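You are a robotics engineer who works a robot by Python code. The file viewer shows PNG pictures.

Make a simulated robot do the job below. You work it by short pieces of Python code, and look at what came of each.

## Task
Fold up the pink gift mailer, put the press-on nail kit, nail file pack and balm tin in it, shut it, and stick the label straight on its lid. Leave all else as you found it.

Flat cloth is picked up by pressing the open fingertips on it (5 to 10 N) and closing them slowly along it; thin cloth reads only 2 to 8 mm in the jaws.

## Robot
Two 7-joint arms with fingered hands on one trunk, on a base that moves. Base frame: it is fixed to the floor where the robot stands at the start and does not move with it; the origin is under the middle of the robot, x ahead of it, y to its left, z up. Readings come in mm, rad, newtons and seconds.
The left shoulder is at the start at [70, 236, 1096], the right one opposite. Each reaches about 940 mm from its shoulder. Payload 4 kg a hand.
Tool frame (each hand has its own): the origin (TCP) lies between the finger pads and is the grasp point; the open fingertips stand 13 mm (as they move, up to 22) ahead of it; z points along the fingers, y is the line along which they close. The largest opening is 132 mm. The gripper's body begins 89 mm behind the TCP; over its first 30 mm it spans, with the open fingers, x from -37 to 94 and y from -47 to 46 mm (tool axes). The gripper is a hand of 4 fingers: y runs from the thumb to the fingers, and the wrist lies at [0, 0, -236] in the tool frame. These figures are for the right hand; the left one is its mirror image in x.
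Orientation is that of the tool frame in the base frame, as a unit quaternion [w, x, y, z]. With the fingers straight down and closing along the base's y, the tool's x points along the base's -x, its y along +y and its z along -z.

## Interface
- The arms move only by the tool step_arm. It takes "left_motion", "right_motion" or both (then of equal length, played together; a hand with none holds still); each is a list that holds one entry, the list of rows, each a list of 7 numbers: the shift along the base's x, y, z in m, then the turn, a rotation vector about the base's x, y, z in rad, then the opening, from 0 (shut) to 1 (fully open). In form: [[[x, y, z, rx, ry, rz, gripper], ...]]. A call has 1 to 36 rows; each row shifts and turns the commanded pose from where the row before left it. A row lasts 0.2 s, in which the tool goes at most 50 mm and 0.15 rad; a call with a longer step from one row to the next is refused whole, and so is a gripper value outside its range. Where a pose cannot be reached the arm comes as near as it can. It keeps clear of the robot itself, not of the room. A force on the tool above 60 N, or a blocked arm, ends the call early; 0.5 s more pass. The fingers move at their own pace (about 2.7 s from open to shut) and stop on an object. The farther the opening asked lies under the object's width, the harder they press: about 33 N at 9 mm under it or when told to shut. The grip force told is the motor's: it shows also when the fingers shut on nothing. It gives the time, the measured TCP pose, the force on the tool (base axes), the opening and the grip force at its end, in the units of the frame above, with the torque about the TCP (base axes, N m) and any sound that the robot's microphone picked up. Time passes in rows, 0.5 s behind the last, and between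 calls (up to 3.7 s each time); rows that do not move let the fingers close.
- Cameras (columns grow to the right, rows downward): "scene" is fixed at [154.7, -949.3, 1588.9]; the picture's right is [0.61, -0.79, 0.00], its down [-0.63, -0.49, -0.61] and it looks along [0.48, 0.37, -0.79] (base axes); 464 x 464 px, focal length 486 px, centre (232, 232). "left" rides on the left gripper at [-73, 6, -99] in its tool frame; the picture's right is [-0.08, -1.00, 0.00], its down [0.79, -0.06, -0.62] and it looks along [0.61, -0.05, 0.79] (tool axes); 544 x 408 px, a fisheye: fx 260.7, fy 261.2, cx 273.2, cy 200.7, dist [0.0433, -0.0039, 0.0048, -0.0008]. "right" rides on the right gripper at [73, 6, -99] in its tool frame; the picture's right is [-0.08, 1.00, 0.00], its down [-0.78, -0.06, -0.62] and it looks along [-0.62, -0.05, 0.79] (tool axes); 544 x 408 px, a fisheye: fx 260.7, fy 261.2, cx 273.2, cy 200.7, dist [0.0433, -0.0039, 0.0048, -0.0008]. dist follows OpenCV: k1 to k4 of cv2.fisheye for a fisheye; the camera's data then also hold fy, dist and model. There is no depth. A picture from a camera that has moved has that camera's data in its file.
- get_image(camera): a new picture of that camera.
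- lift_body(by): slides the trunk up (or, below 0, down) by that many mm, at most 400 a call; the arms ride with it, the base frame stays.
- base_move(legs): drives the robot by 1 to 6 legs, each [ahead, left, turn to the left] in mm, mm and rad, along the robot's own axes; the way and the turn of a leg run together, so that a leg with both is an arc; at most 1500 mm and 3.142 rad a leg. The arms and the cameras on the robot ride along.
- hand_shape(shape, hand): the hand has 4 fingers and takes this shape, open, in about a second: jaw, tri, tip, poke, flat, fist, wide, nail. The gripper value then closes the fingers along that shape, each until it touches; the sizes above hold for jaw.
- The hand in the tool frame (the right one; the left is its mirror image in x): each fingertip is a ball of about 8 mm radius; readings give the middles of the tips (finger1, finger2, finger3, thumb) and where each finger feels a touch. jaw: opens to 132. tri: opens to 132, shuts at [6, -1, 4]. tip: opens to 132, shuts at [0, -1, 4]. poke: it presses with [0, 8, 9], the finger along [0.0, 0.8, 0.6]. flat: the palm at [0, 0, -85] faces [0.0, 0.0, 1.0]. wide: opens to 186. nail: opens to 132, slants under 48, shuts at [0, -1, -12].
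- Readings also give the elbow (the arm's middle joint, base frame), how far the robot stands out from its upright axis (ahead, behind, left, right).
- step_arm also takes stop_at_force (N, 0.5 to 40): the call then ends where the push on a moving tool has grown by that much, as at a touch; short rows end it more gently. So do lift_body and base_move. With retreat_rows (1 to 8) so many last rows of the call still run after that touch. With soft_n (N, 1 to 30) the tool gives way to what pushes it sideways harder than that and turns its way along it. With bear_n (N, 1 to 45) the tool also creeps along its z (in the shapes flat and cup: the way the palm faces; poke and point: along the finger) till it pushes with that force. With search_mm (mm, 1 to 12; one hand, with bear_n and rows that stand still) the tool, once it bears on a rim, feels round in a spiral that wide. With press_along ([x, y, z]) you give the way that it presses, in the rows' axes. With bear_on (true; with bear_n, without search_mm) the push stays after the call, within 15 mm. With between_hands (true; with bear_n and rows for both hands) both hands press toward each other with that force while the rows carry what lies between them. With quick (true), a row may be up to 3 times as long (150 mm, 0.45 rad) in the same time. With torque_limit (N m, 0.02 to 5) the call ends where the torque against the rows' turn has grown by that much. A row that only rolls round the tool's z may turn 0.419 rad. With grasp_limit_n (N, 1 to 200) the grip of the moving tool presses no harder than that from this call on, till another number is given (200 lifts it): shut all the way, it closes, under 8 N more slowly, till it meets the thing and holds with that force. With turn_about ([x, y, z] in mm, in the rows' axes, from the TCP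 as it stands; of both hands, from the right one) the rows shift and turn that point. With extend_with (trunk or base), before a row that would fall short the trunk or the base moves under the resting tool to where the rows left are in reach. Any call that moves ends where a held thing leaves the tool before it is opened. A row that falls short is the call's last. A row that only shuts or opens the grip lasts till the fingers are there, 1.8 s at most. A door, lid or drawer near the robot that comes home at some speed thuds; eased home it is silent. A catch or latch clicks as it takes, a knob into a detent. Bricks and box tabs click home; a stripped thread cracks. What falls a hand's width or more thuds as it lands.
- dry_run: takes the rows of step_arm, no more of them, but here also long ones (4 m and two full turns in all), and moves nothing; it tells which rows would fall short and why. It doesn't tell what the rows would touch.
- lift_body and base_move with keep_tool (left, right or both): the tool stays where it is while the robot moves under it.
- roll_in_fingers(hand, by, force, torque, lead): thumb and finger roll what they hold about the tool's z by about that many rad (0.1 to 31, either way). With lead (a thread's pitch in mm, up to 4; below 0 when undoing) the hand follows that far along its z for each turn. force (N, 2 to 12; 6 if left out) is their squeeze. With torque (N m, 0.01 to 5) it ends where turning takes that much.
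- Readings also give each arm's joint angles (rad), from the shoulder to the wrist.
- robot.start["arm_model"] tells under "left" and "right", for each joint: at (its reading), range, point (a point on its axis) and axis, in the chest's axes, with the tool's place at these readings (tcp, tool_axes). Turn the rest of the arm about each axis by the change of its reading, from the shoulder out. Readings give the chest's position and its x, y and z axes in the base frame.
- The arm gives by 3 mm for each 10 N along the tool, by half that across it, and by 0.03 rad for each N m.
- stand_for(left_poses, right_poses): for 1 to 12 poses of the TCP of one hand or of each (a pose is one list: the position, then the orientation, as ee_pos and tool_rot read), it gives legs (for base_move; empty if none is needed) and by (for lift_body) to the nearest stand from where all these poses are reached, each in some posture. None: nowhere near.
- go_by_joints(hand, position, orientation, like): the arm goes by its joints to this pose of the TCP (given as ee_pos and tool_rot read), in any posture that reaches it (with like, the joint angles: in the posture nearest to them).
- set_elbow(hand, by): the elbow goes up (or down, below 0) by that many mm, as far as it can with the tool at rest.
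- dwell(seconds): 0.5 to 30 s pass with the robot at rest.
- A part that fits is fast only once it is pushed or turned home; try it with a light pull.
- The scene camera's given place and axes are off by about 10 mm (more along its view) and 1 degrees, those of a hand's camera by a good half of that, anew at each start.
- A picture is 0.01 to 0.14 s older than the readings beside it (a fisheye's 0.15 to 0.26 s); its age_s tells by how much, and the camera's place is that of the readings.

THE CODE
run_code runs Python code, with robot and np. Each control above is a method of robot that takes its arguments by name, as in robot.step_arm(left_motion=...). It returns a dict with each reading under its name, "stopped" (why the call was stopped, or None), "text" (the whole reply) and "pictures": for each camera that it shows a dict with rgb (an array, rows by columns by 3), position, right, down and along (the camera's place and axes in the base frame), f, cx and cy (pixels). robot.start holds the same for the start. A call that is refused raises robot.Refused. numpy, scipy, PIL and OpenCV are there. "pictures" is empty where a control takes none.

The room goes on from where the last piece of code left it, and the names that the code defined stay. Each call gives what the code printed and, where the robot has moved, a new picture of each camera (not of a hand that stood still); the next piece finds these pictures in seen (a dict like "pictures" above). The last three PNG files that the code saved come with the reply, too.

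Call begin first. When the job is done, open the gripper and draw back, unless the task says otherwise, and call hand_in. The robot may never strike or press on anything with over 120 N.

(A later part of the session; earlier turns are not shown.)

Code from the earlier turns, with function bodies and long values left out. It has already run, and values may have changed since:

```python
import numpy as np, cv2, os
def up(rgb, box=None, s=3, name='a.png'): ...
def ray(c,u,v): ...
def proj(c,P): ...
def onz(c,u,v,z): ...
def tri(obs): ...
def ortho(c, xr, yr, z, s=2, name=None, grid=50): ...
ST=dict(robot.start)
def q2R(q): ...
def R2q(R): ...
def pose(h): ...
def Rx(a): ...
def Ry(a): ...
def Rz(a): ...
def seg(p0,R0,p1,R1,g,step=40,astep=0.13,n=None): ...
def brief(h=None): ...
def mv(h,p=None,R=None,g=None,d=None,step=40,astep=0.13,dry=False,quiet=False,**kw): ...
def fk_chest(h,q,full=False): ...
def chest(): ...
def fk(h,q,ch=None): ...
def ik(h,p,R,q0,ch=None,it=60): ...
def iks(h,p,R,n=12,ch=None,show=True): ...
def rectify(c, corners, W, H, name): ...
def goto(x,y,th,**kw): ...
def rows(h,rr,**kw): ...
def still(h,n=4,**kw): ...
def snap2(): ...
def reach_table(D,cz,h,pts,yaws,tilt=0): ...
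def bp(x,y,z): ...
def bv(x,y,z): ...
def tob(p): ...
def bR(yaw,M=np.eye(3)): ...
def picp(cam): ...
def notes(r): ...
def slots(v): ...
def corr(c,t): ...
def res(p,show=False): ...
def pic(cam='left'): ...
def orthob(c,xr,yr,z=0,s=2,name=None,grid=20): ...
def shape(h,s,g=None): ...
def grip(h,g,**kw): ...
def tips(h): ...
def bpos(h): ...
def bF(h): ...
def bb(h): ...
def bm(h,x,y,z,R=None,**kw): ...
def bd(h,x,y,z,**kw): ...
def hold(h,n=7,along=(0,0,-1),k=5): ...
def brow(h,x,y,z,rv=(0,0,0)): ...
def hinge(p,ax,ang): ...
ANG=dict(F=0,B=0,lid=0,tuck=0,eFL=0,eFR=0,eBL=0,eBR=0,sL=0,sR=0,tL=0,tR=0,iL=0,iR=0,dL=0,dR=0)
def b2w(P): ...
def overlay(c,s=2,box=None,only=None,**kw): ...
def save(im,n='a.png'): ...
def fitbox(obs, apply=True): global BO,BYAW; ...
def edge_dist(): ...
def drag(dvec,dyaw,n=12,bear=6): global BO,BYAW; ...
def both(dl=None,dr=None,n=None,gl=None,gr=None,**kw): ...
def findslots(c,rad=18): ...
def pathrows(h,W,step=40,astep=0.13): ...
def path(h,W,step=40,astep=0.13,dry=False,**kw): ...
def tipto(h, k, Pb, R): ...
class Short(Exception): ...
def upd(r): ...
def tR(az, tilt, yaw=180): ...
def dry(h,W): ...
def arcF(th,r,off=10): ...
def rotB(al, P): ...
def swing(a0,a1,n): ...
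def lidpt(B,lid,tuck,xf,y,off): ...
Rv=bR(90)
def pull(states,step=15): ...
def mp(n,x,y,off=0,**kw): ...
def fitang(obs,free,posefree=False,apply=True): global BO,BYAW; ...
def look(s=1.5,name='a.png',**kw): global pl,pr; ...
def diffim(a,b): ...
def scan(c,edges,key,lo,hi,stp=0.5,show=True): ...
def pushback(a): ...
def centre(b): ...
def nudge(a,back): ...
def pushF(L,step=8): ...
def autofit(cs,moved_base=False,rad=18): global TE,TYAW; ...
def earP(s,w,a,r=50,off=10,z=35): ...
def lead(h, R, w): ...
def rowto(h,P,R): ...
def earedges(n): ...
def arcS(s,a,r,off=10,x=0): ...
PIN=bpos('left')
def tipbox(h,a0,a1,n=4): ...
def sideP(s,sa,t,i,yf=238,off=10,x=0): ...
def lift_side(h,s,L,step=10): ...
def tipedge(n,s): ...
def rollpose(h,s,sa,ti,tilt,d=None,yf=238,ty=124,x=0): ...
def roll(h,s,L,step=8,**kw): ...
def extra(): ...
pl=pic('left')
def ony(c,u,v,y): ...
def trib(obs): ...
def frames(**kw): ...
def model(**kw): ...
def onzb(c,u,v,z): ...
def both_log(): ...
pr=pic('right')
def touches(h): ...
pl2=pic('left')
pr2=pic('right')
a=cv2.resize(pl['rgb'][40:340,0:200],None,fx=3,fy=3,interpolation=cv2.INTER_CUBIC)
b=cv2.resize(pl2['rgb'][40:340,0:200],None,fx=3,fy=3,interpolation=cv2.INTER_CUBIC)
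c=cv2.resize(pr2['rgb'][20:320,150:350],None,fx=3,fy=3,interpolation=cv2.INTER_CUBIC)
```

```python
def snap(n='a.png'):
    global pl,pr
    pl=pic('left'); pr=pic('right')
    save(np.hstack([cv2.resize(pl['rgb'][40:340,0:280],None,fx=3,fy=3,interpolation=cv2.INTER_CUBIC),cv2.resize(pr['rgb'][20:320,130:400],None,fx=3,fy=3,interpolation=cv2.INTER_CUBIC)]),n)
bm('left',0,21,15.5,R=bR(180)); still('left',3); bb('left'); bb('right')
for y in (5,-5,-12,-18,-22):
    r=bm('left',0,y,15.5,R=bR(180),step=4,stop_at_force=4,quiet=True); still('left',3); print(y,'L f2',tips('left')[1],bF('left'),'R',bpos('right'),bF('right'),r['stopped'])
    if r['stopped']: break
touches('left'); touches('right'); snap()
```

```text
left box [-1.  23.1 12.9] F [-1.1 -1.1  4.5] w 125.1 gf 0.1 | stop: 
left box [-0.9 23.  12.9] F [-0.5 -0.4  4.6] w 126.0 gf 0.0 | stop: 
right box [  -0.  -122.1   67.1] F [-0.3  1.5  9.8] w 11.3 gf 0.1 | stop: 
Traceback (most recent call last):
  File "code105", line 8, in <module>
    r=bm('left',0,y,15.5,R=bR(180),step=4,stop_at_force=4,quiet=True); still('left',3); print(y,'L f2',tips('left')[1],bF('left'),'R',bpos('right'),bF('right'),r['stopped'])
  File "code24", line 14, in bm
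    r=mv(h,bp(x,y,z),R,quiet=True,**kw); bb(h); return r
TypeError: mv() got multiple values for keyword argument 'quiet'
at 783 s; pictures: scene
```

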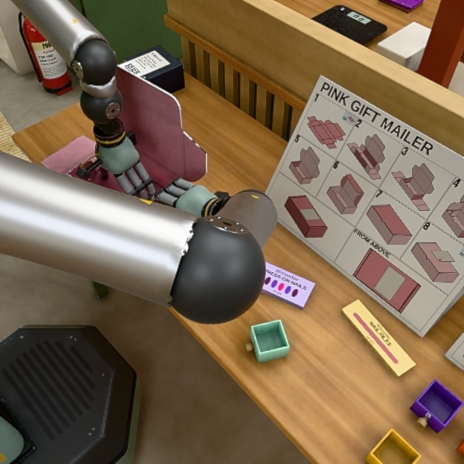

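```python
bm('left',0,21,16.5,R=bR(180)); still('left',3); bb('left')
for y in (5,-5,-12,-18,-22):
    r=bm('left',0,y,16,R=bR(180),step=4,stop_at_force=4); still('left',3); print(y,'L f2',tips('left')[1],bF('left'),'R',bpos('right'),bF('right'),r['stopped'])
    if r['stopped']: break
touches('left'); touches('right'); snap()
```

```text
left box [-0.8 20.8 13.4] F [ 0.2  0.5 -0.1] w 126.0 gf 0.0 | stop: 
left box [-0.7 20.8 13.6] F [ 0.1  0.1 -0.1] w 126.0 gf 0.0 | stop: 
left box [ 1.5  5.2 15.8] F [ 0.7  2.4 -0.7] w 123.9 gf 0.1 | stop: 
5 L f2 [  2.  -65.2  10.5] [-0.1  1.8 -0.2] R [   0.  -121.7   66.9] [-0.8  1.7 10.1] None
left box [ 0.6 -3.1 14.7] F [ 1.   3.1 -2.3] w 124.7 gf 0.1 | stop: 
-5 L f2 [ -1.1 -74.9  12.8] [0.1 0.6 0.2] R [  -0.3 -122.3   67.1] [-0.3  0.9  9.9] None
left box [ -0.6 -13.1  14.9] F [-0.6  1.5  0.8] w 125.1 gf 0.0 | stop: 
-12 L f2 [ -0.5 -83.5  10.3] [-0.4  1.   0.6] R [  -0.2 -122.1   67.1] [-0.6  0.9  9.7] None
left box [  0.3 -16.8  17.5] F [-0.1  1.1  0.7] w 124.3 gf 0.2 | stop: 
-18 L f2 [  0.  -86.9  12.4] [-0.1  0.9  0.9] R [  -0.3 -122.    67.1] [0.1 1.3 9.7] None
left box [  0.3 -22.7  15.7] F [-0.5  1.7  0.8] w 126.7 gf 0.0 | stop: 
-22 L f2 [  0.  -92.8  10.9] [0.5 1.3 0.7] R [  -1.4 -121.4   67.1] [ 0.4  1.5 10.2] None
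left 2 touch [  23.6 -100.6    9.7] dir [ 0.14 -0.98 -0.12] r 6.8
left 3 touch [-0.  49.9  3.5] dir [-0.1  -0.04 -0.99] r 9.8
right 0 touch [ -24.7 -111.3   70.7] dir [ 0.02 -0.31 -0.95] r 6.1
right 1 touch [  -1.1 -111.3   69.9] dir [ 0.1  -0.27 -0.96] r 7.2
right 2 touch [  21.  -111.6   70.9] dir [-0.08 -0.13 -0.99] r 6.1
right 3 touch [  -2.5 -118.2   46.5] dir [-0.12  0.81 -0.57] r 9.6
at 795 s; pictures: scene, left, a.png
```

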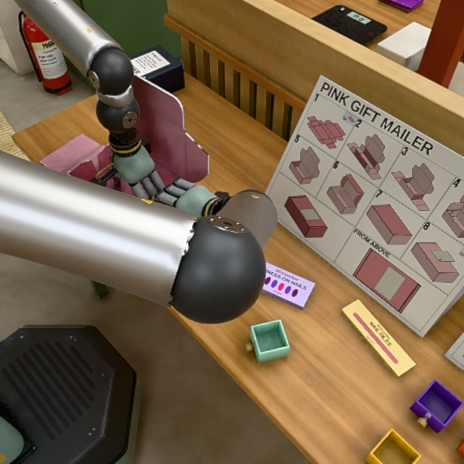

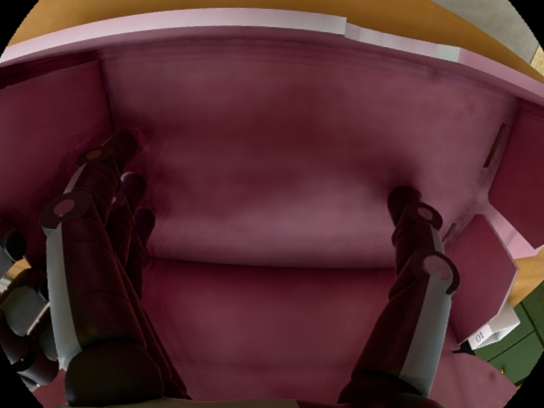

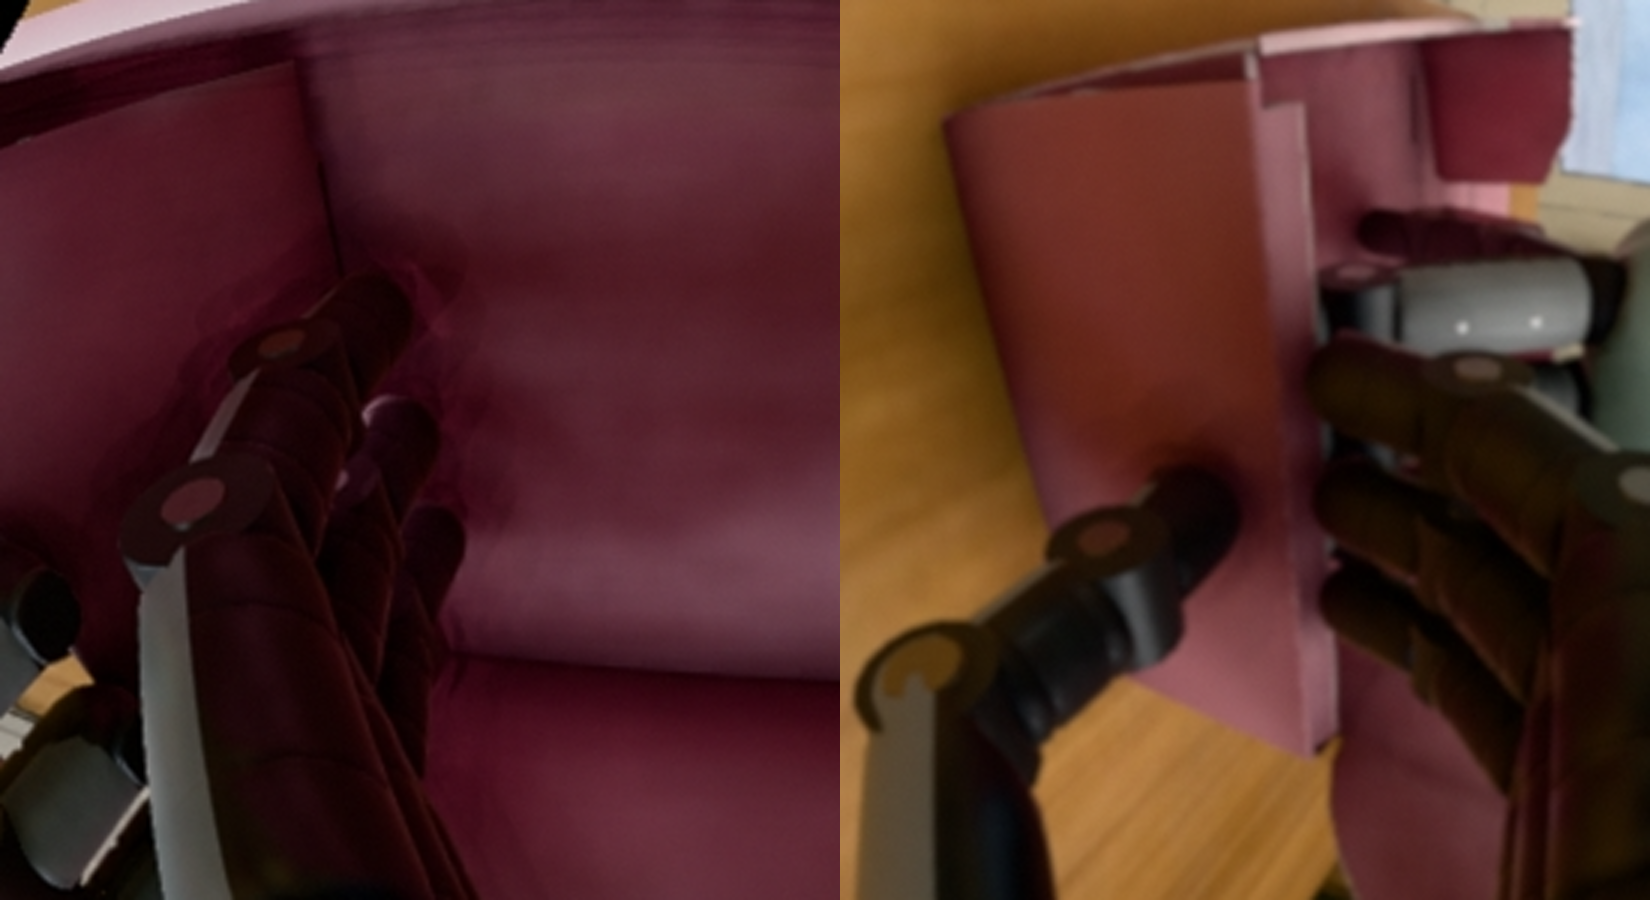

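```python
for k in range(5):
    r=rows('left',[brow('left',0,-1,0)]*2,stop_at_force=5); still('left',3); print(k,'L',bpos('left'),'f2',tips('left')[1],bF('left'),'R',bpos('right'),bF('right'),r['stopped'])
    if r['stopped'] or abs(bF('left')[1])>4.5: break
touches('left'); touches('right'); snap()
```

```text
0 L [  0.5 -24.6  15.2] f2 [  0.2 -94.9  10.4] [0.2 1.1 0.8] R [  -0.1 -122.4   66.4] [0.2 2.  9.6] None
1 L [  0.6 -26.1  14.3] f2 [  0.3 -96.4   9.5] [ 0.1  0.9 -0.2] R [  -1.  -121.2   63.6] [-0.6  1.4  9.5] None
2 L [  1.1 -27.1  14.1] f2 [  0.9 -97.2   8. ] [-0.3  3.6  1. ] R [  -1.  -121.3   63.6] [-0.5  0.8 10.1] None
3 L [  0.5 -29.7  15.1] f2 [   0.9 -100.7   10.5] [ 0.2  4.3 -0.3] R [   0.4 -123.    64.2] [-0.7 -0.1  9.9] None
4 L [  0.  -31.   15.7] f2 [   0.5 -102.    11.1] [-0.2  3.9 -0. ] R [   0.4 -123.3   64.2] [-0.4 -0.7 10. ] None
left 0 touch [ -23.3 -108.8   10.3] dir [-0.13 -0.99 -0.07] r 6.8
left 1 touch [   0.4 -108.6   11.2] dir [-0.02 -1.    0.01] r 6.6
left 2 touch [  22.1 -109.8   10.6] dir [-0.15 -0.99 -0.03] r 7.6
right 0 touch [ -23.  -112.6   68.8] dir [-0.03 -0.25 -0.97] r 6.0
right 1 touch [   0.2 -112.7   69.1] dir [ 0.09 -0.26 -0.96] r 6.4
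right 2 touch [  23.2 -112.6   69.7] dir [-0.06 -0.23 -0.97] r 6.4
right 3 touch [   0.9 -118.7   45.2] dir [ 0.02  0.83 -0.56] r 12.0
at 804 s; pictures: scene, left, a.png
```

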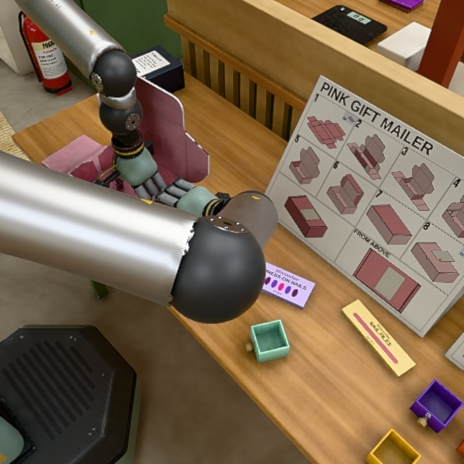

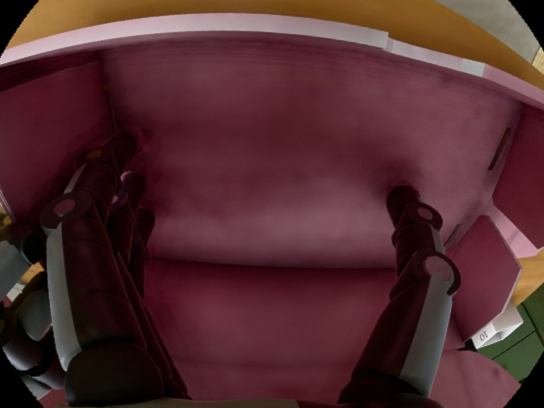

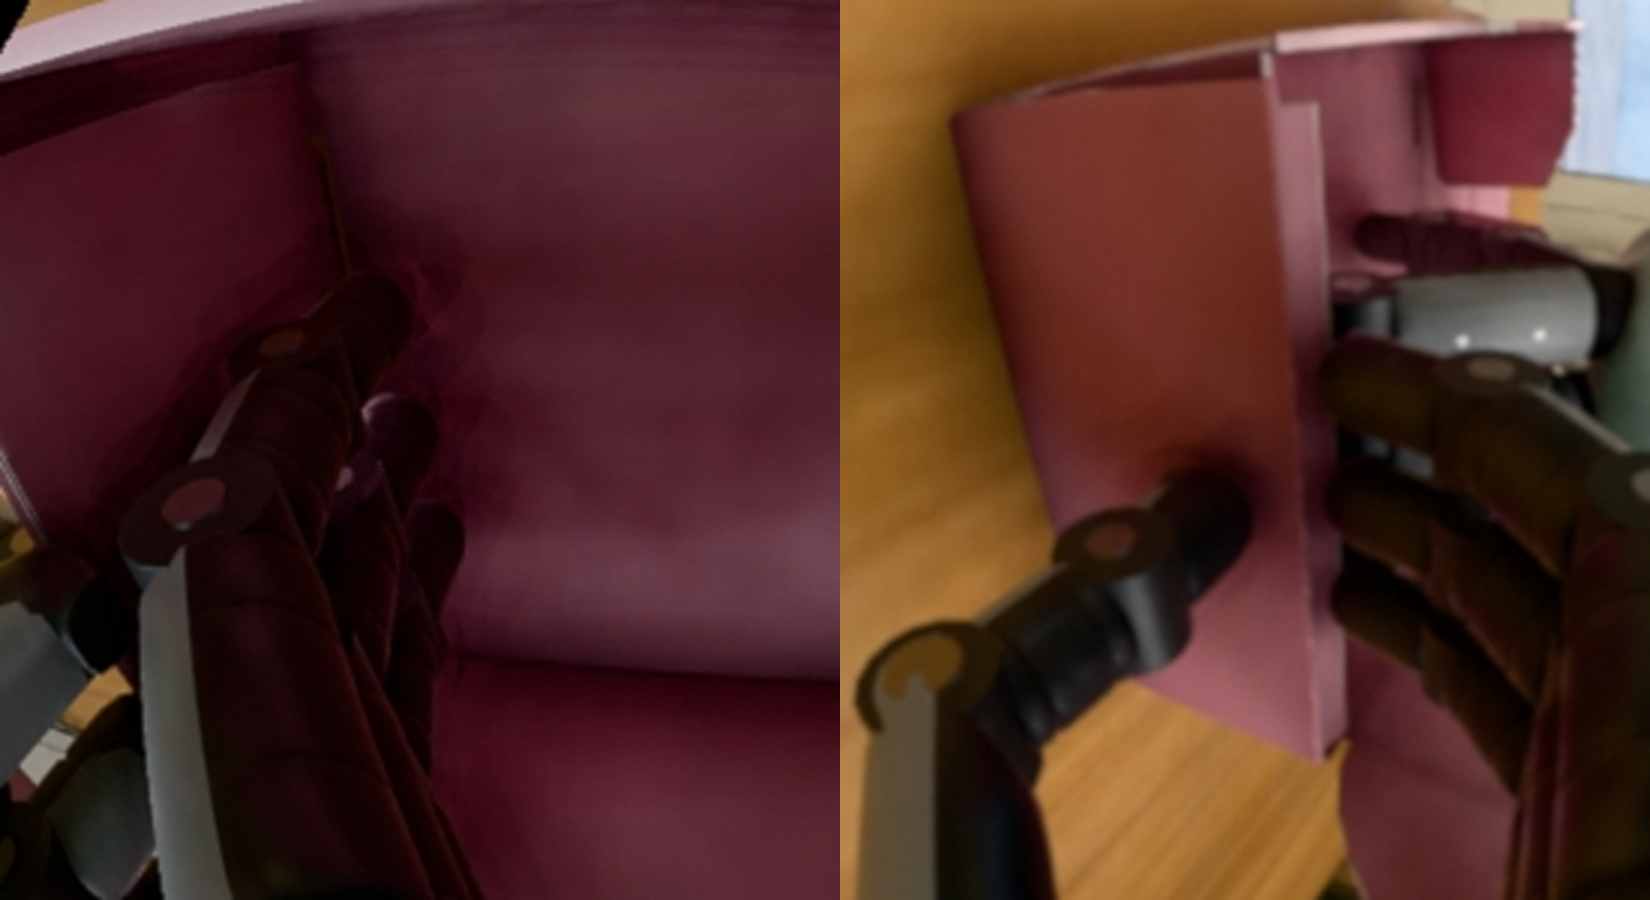

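```python
hold('right',22,k=8); extra(); touches('right')
r=rows('left',[brow('left',0,2,0)]*6); still('left',3); bb('left'); bb('right'); extra(); touches('left')
snap()
```

```text
! heard: click, click
right box [  -0.7 -123.1   60. ] F [-2.2 -2.8 18.2] w 15.2 gf 12.4 | stop: 
['heard: click, click']
right 0 touch [ -24.  -108.9   68.9] dir [-0.05 -0.09 -1.  ] r 4.9
right 1 touch [  -0.2 -109.8   68.9] dir [ 0.19 -0.19 -0.96] r 5.2
right 2 touch [  22.3 -110.5   68.6] dir [-0.01 -0.4  -0.92] r 5.8
right 3 touch [  -1.1 -118.3   45. ] dir [-0.06  0.86 -0.51] r 10.9
left box [ -1. -22.  15.] F [-0.1 -0.2  0.2] w 124.0 gf 0.1 | stop: 
right box [   0.1 -123.    59. ] F [-2.8 -2.6 20.8] w 15.1 gf 11.6 | stop: 
[]
at 809 s; pictures: scene, right, left, a.png
```

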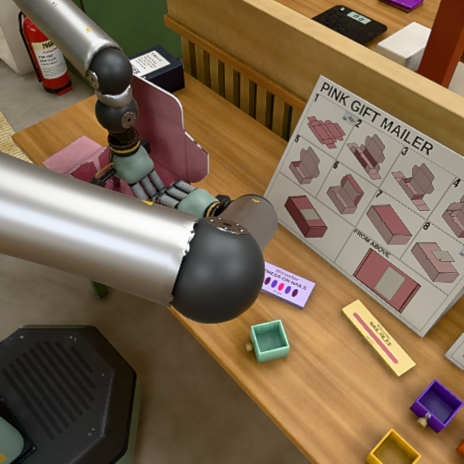

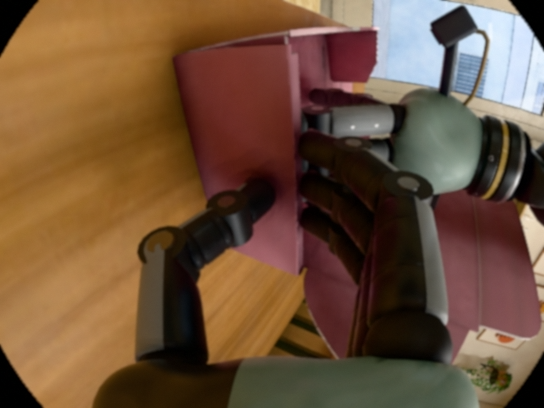

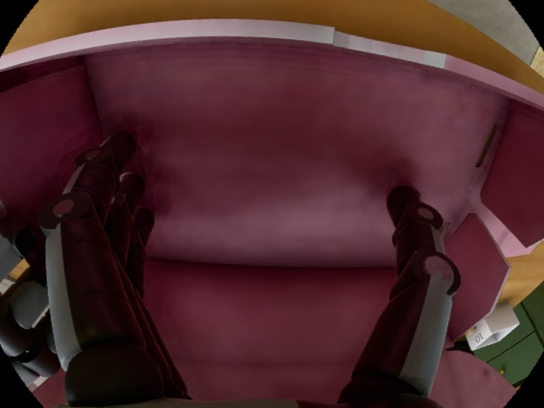

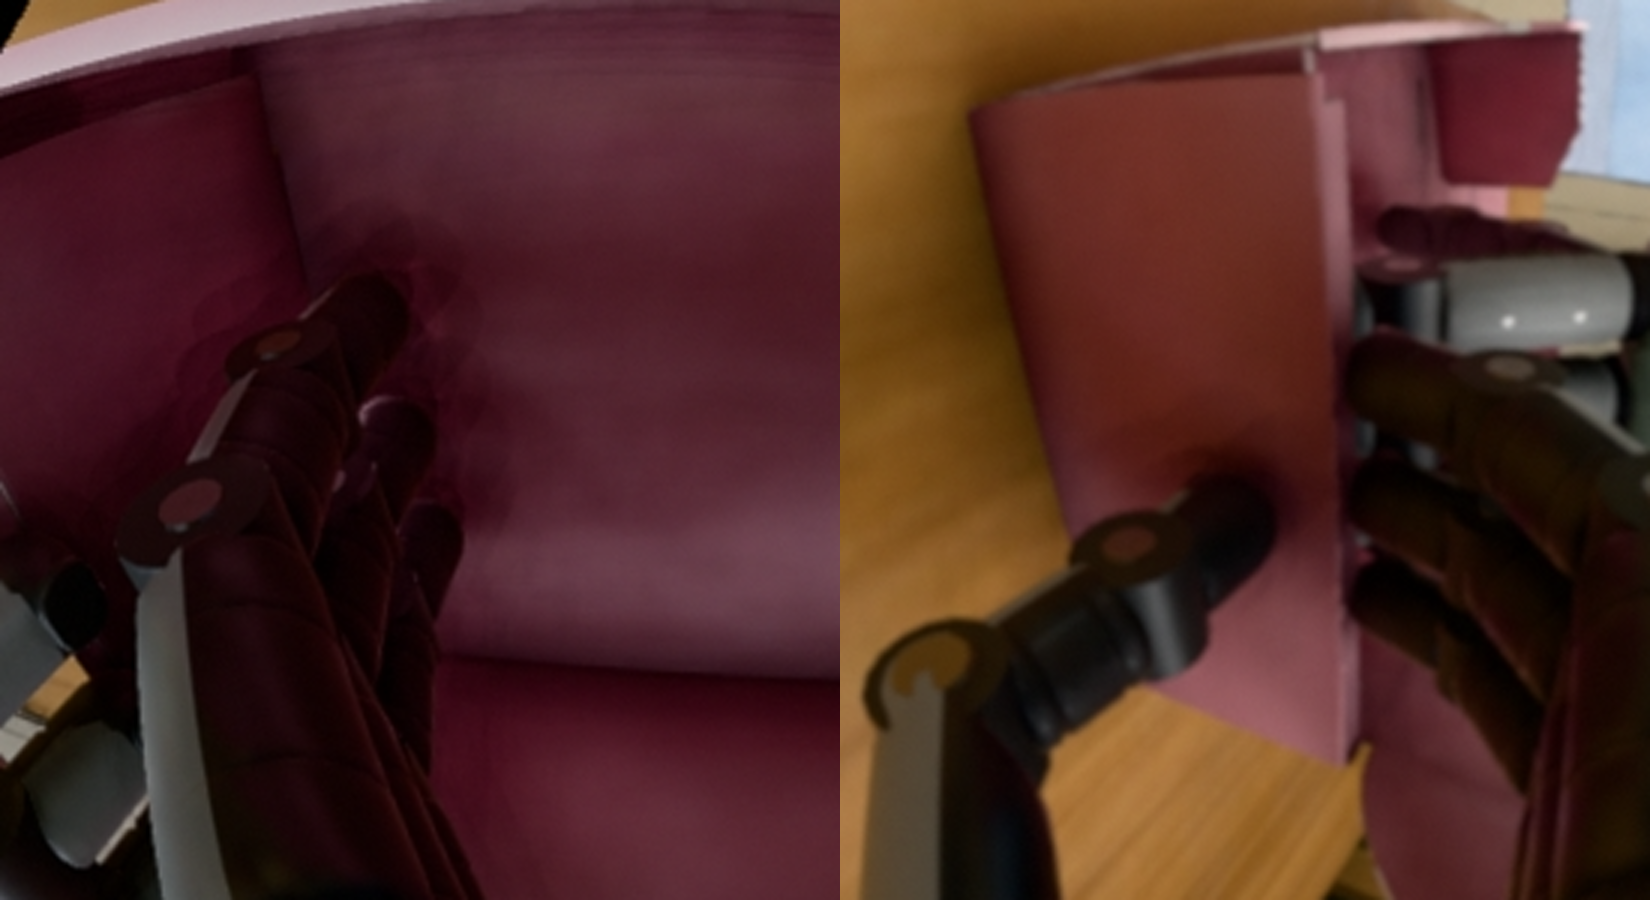

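```python
bm('left',0,5,15,R=bR(180)); hold('left',12,k=6)
bd('right',0,0,8,step=3); grip('right',0.25); bd('right',0,-10,8,step=5); extra()
bd('right',0,-50,50,step=20)
look(1.5)
```

```text
left box [ 1.6  7.3 14.5] F [-0.5  0.2 -1.1] w 124.0 gf 0.1 | stop: 
left box [ 1.   6.9 11.8] F [-0.2  1.1 10.6] w 125.8 gf 0.1 | stop: 
right box [  -0.3 -121.7   60.7] F [ 0.6 -1.8  7.6] w 15.8 gf 4.8 | stop: 
right box [  -1.9 -133.3   65.6] F [-0.3  0.2 -0.1] w 32.4 gf 0.2 | stop: 
[]
right box [  -1.2 -183.5  116.8] F [-0.6  0.4  0.3] w 32.4 gf 0.0 | stop:
at 818 s; pictures: scene, right, left, a.png
```

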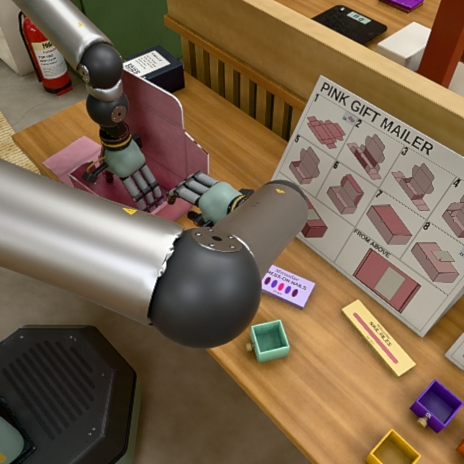

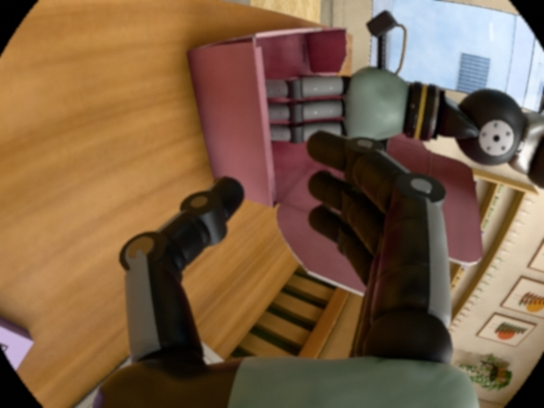

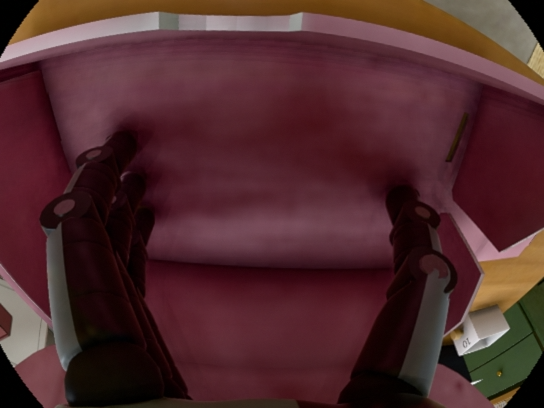

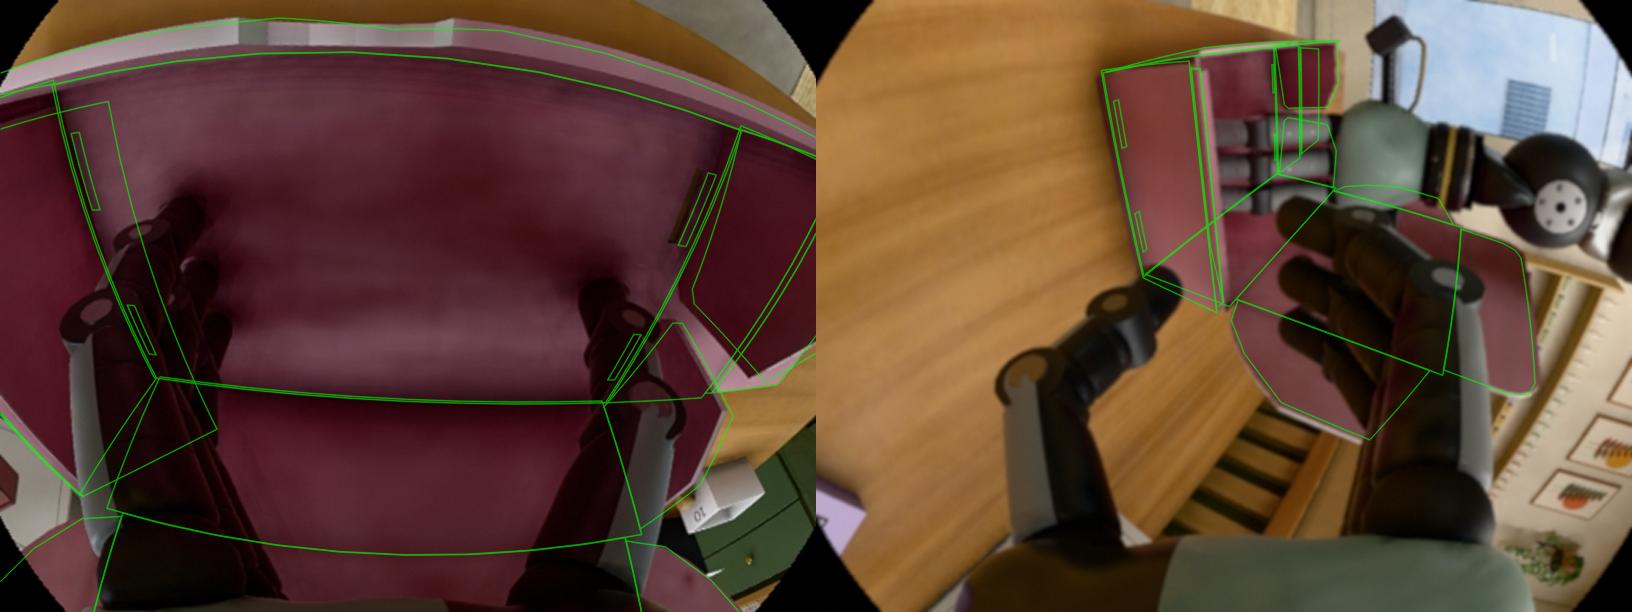

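```python
import linecache
print(PIN)
ks=[k for k in linecache.cache if str(k).startswith('code')]
print(len(ks), ks[:3], ks[-3:])
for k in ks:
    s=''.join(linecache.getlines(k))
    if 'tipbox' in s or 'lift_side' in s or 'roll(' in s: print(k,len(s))
```

```text
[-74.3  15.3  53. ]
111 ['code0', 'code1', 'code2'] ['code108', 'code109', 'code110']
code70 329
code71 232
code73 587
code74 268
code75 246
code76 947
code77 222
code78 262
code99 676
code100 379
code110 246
at 818 s; pictures: none, as the robot has not moved
```

```python
ANG.update(sR=89,tR=90,iR=91)
bd('left',0,0,20,step=8); grip('left',0.55); bm('left',-5,10,125,bR(180))
pl=pic('left')
Rh=tR(-90,35,270)
W=[(bp(-20,150,130),bR(180)),(bp(-30,270,100),bR(180)),tipto('left',3,(-30,285,45),Rh)]
def arcS(s,a,r,off=10,x=0):
    a=np.radians(a); return np.array([x,s*(113.5+r*np.cos(a)+off*np.sin(a)),r*np.sin(a)-off*np.cos(a)])
ok=dry('left',W+[tipto('left',3,(-30,235,10),Rh),tipto('left',3,arcS(1,60,125),tR(-90,20,270)),tipto('left',3,arcS(1,100,115),bR(180)),tipto('left',3,(0,55,70),bR(180))])
print(ok)
if ok: path('left',W)
W=[(bp(-20,-185,135),tR(90,20,270)),(bp(-40,-190,135),bR(0)),(bp(-50,-190,135),bR(45)),(bp(-60,-160,135),Rv),(bp(-40,-30,125),Rv)]
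ok=dry('right',W); print(ok)
if ok: path('right',W); grip('right',0.4)
p0=pl
look()
save(overlay(p0,2),'b.png')
```

```text
left box [ 0.7  5.9 27.4] F [ 0.2  0.  -0.3] w 126.0 gf 0.1 | stop: 
left box [ -2.   10.8 123.7] F [-0.7 -0.2  0.8] w 72.4 gf 0.0 | stop: 
11 | every row is in reach
True
left box [-32.6 249.9  75.9] F [ 0.3 -0.1 -0.5] w 72.4 gf 0.1 | stop: 
9 | every row is in reach
True
right box [-41.  -31.2 127.3] F [ 0.1  0.5 -0.5] w 32.9 gf 0.0 | stop:
at 832 s; pictures: scene, right, left, a.png, b.png
```

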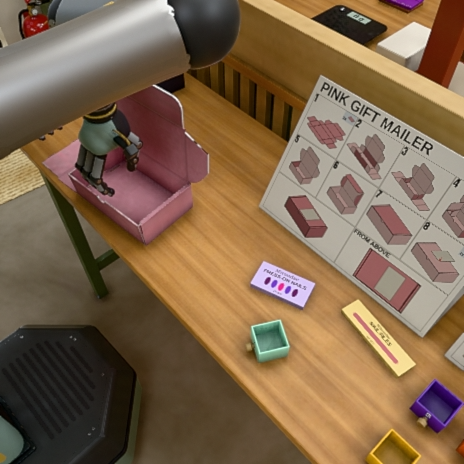

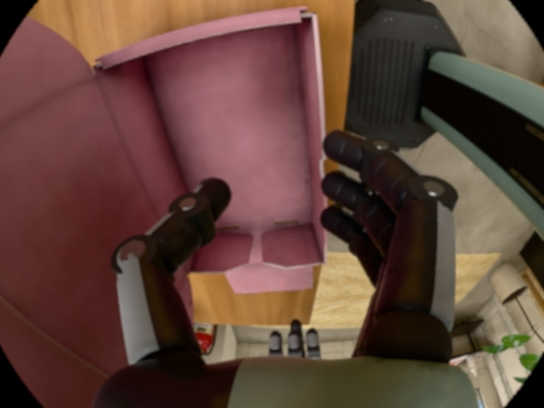

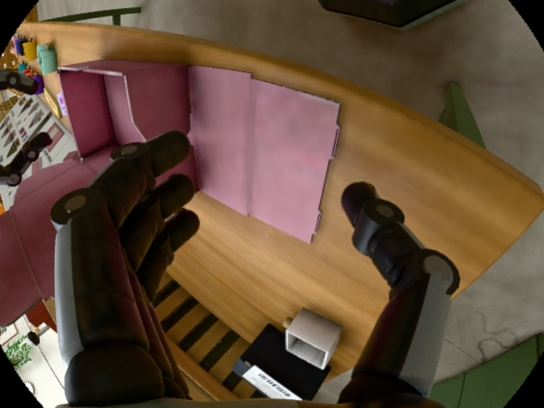

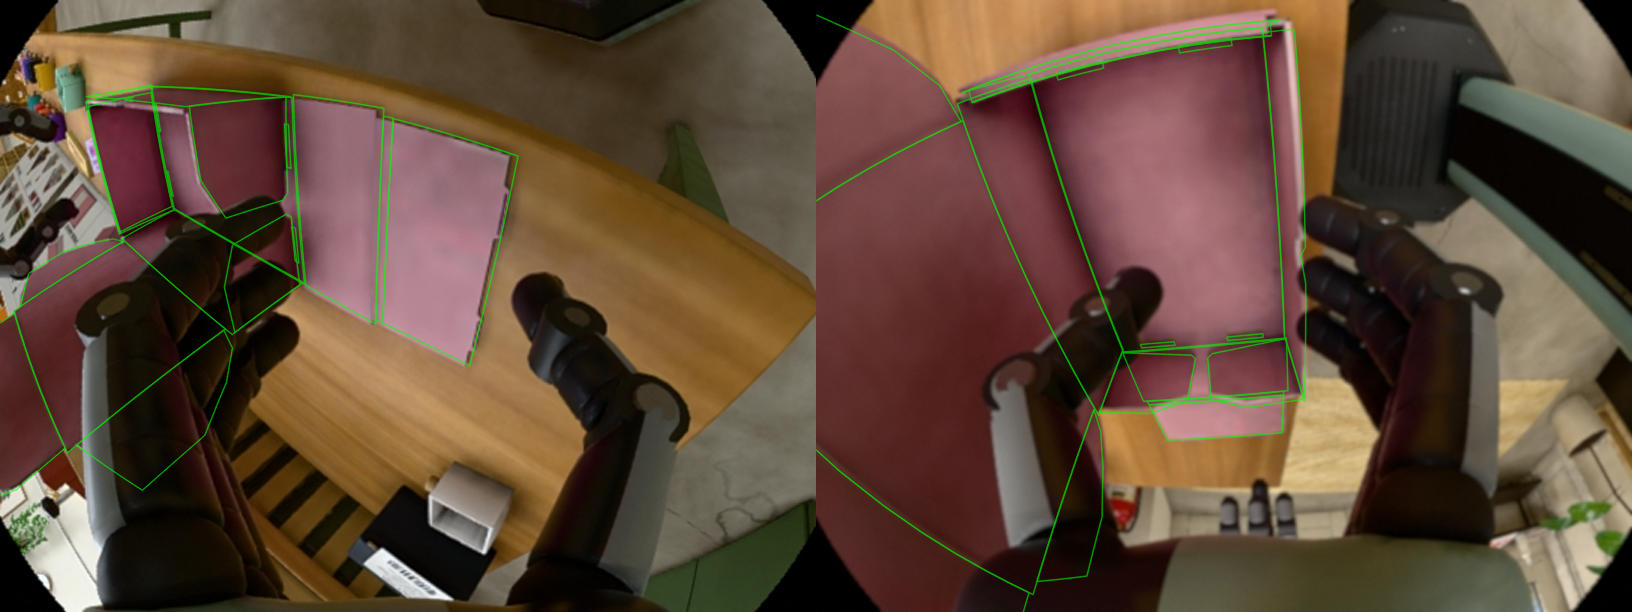

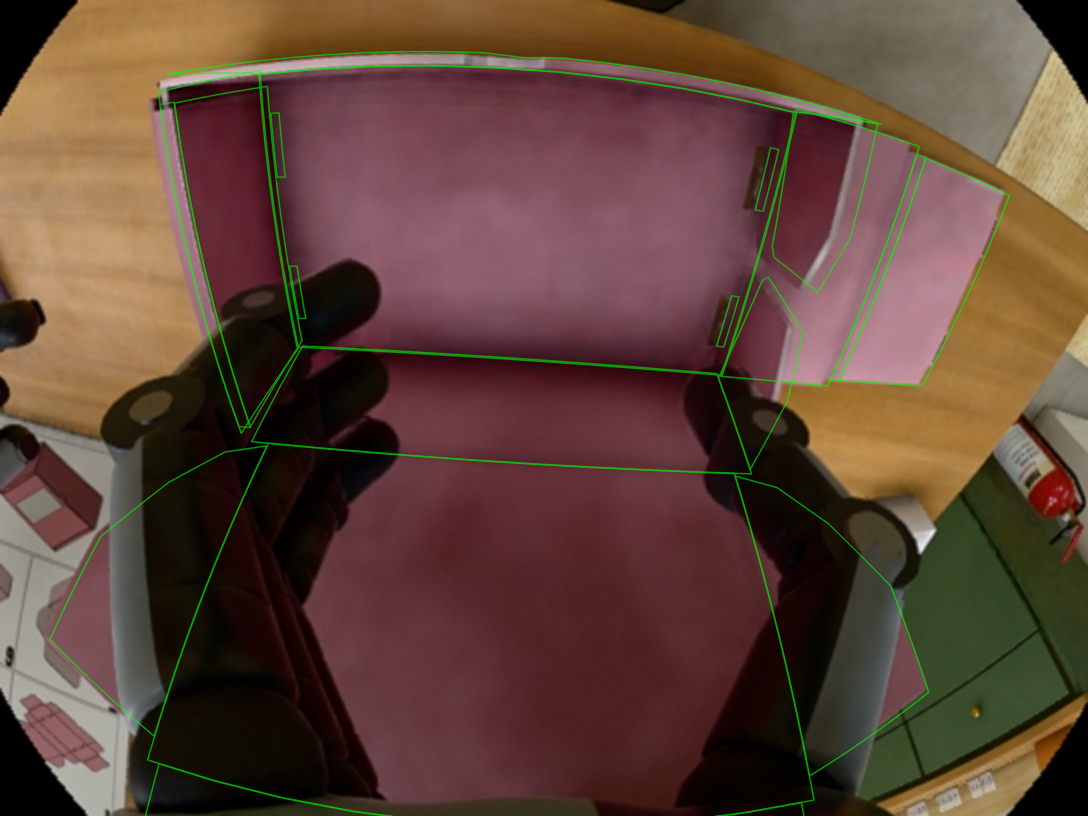

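```python
fitbox([(p0,757/2,178/2,(-36.4,106.8,0)),(p0,719/2,320/2,(36.4,106.8,0)),(pl,339.5,104,(-63,253.4,0)),(pl,311,242,(63,253.4,0)),(p0,163/2,87/2,tuple(mp('F',-137,-110.5,0)))])
print(edge_dist())
path('right',[(bp(-74,-15,120),Rv),(bp(-74,-15,54),Rv)],step=20,stop_at_force=4)
grip('right',0.12); grip('right',0.0,grasp_limit_n=15); bb('right')
PIN=bpos('right')
tipbox('right',0,20)
path('left',[tipto('left',3,(-30,278,12),Rh)],step=10,stop_at_force=3)
pl=pic('left'); up(pl['rgb'],None,2)
```

```text
box [ 586.84 -322.01   -3.05] res [ 1.1  1.2  1.2  1.2  0.3 -1.1 -1.2  1.  -1.6 -0.4]
104.19095692458188
right box [-72.5 -15.2  50. ] F [-0.8 -0.5  0.2] w 52.9 gf 0.1 | stop: 
right box [-72.6 -15.1  50. ] F [-0.1  0.   0.1] w 0.7 gf 14.9 | stop: 
right box [-47.1 -16.2  95.9] F [-0.6 -0.2  0.1] w 0.5 gf 15.2 | stop: 
left box [-30.  241.   40.6] F [-0.1 -0.1 -0.5] w 72.4 gf 0.2 | stop:
at 845 s; pictures: scene, right, left, a.png
```

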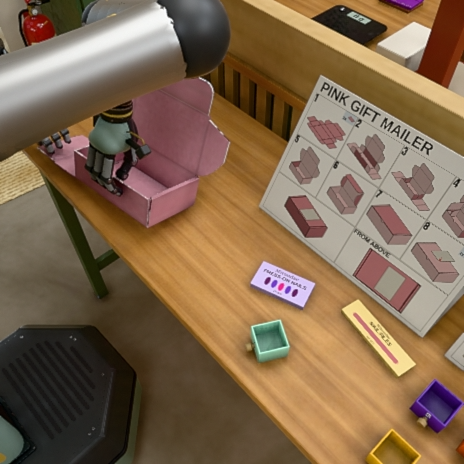

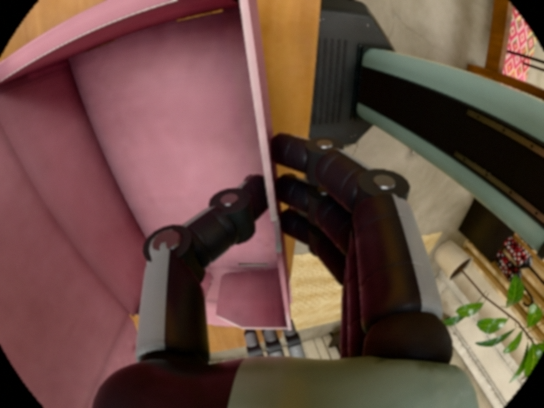

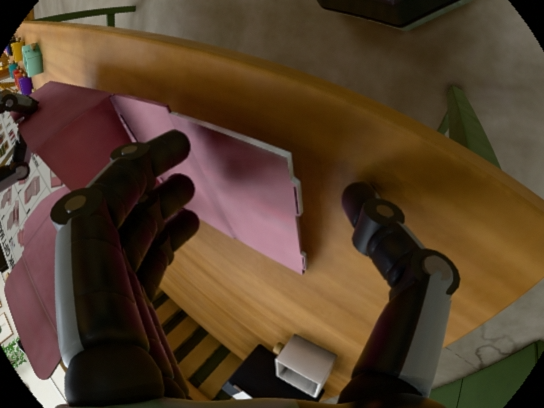

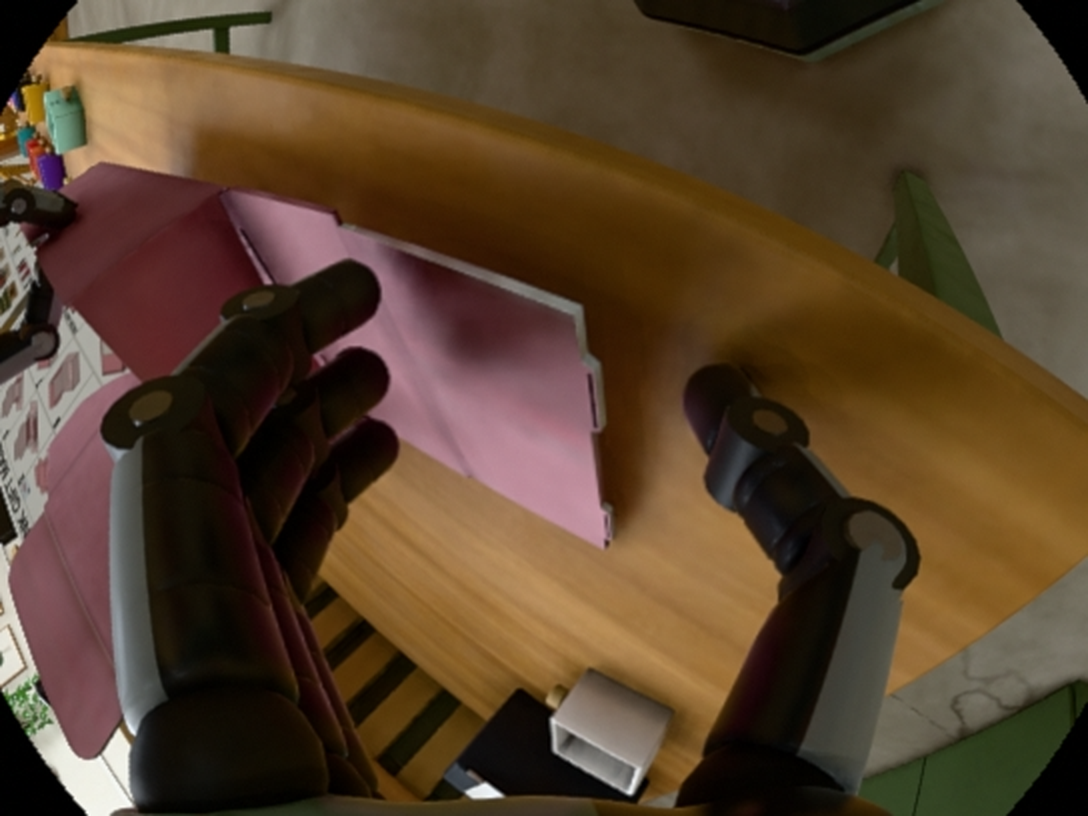

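```python
path('left',[tipto('left',3,(-30,236,12),Rh)],step=8,stop_at_force=3)
tipbox('right',20,0); still('right',3); bb('right')
grip('right',0.45,grasp_limit_n=200)
path('right',[(bp(-72,-15,100),Rv),(bp(-3,-40,100),Rv)],step=25)
look(sL=8)
```

```text
left box [-30.4 199.9  41. ] F [ 0.3  1.  -0.1] w 72.5 gf 0.0 | stop: 
right box [-72.9 -14.   51. ] F [0.  0.  1.9] w 0.2 gf 15.9 | stop: 
right box [-72.9 -14.1  51. ] F [-0.2  0.8  1.8] w 0.2 gf 14.7 | stop: 
right box [ -2.5 -39.1  99.4] F [-0.4  0.3 -0.6] w 58.8 gf 0.1 | stop:
at 854 s; pictures: scene, right, left, a.png
```

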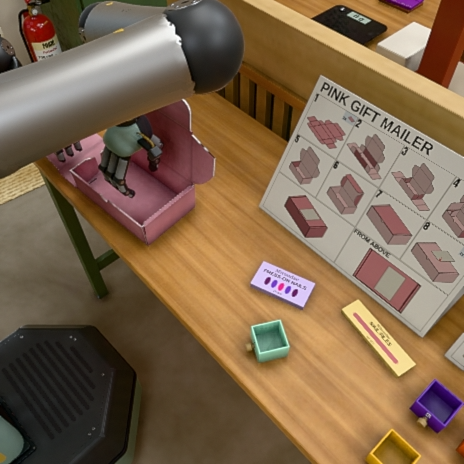

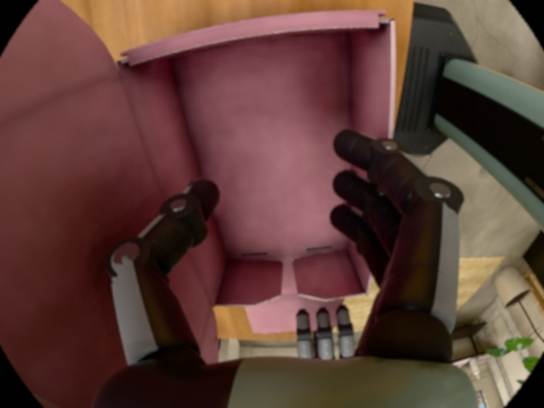

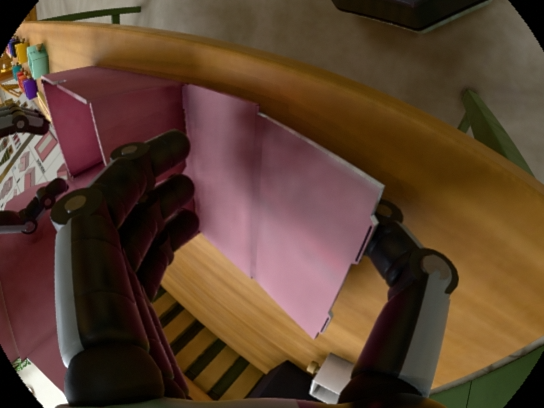

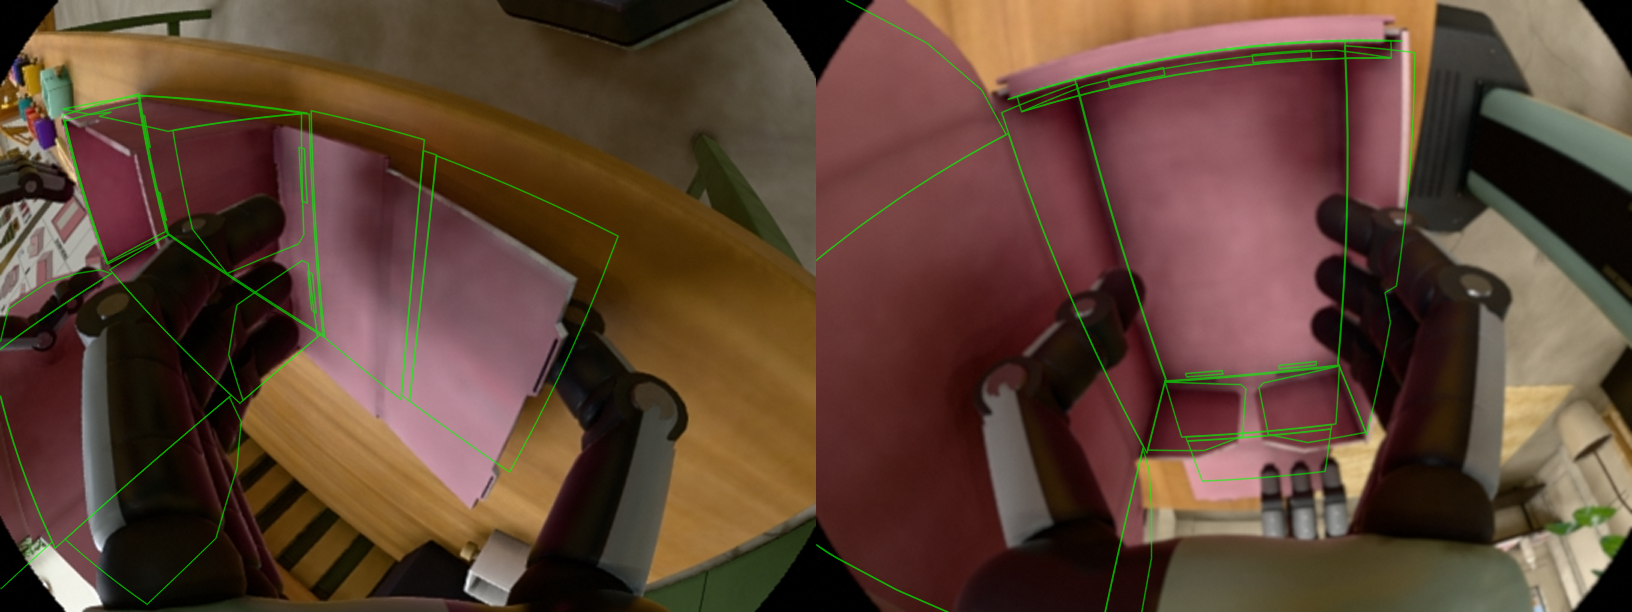

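```python
bm('right',3,-45,45,Rv); bd('right',0,0,-42,step=5,stop_at_force=6); hold('right',22,k=10); print(tips('right'))
look(sL=8,s=1.6)
```

```text
right box [  5.2 -45.8  45.7] F [-0.6 -0.  -1.6] w 58.8 gf 0.2 | stop: 
right box [  3.4 -45.3  14.9] F [-0.4 -0.   1.1] w 59.0 gf 0.1 | stop: stopped in row 9 (right hand): the force on the tool changed by as muc
right box [  3.8 -45.1  14.4] F [-2.  -1.7 20.3] w 59.0 gf 0.1 | stop: 
[[-35.  -65.6  10.2]
 [-33.9 -43.1   9.5]
 [-33.3 -20.2   9.6]
 [ 43.  -47.2  10.6]]
at 860 s; pictures: scene, right, a.png
```

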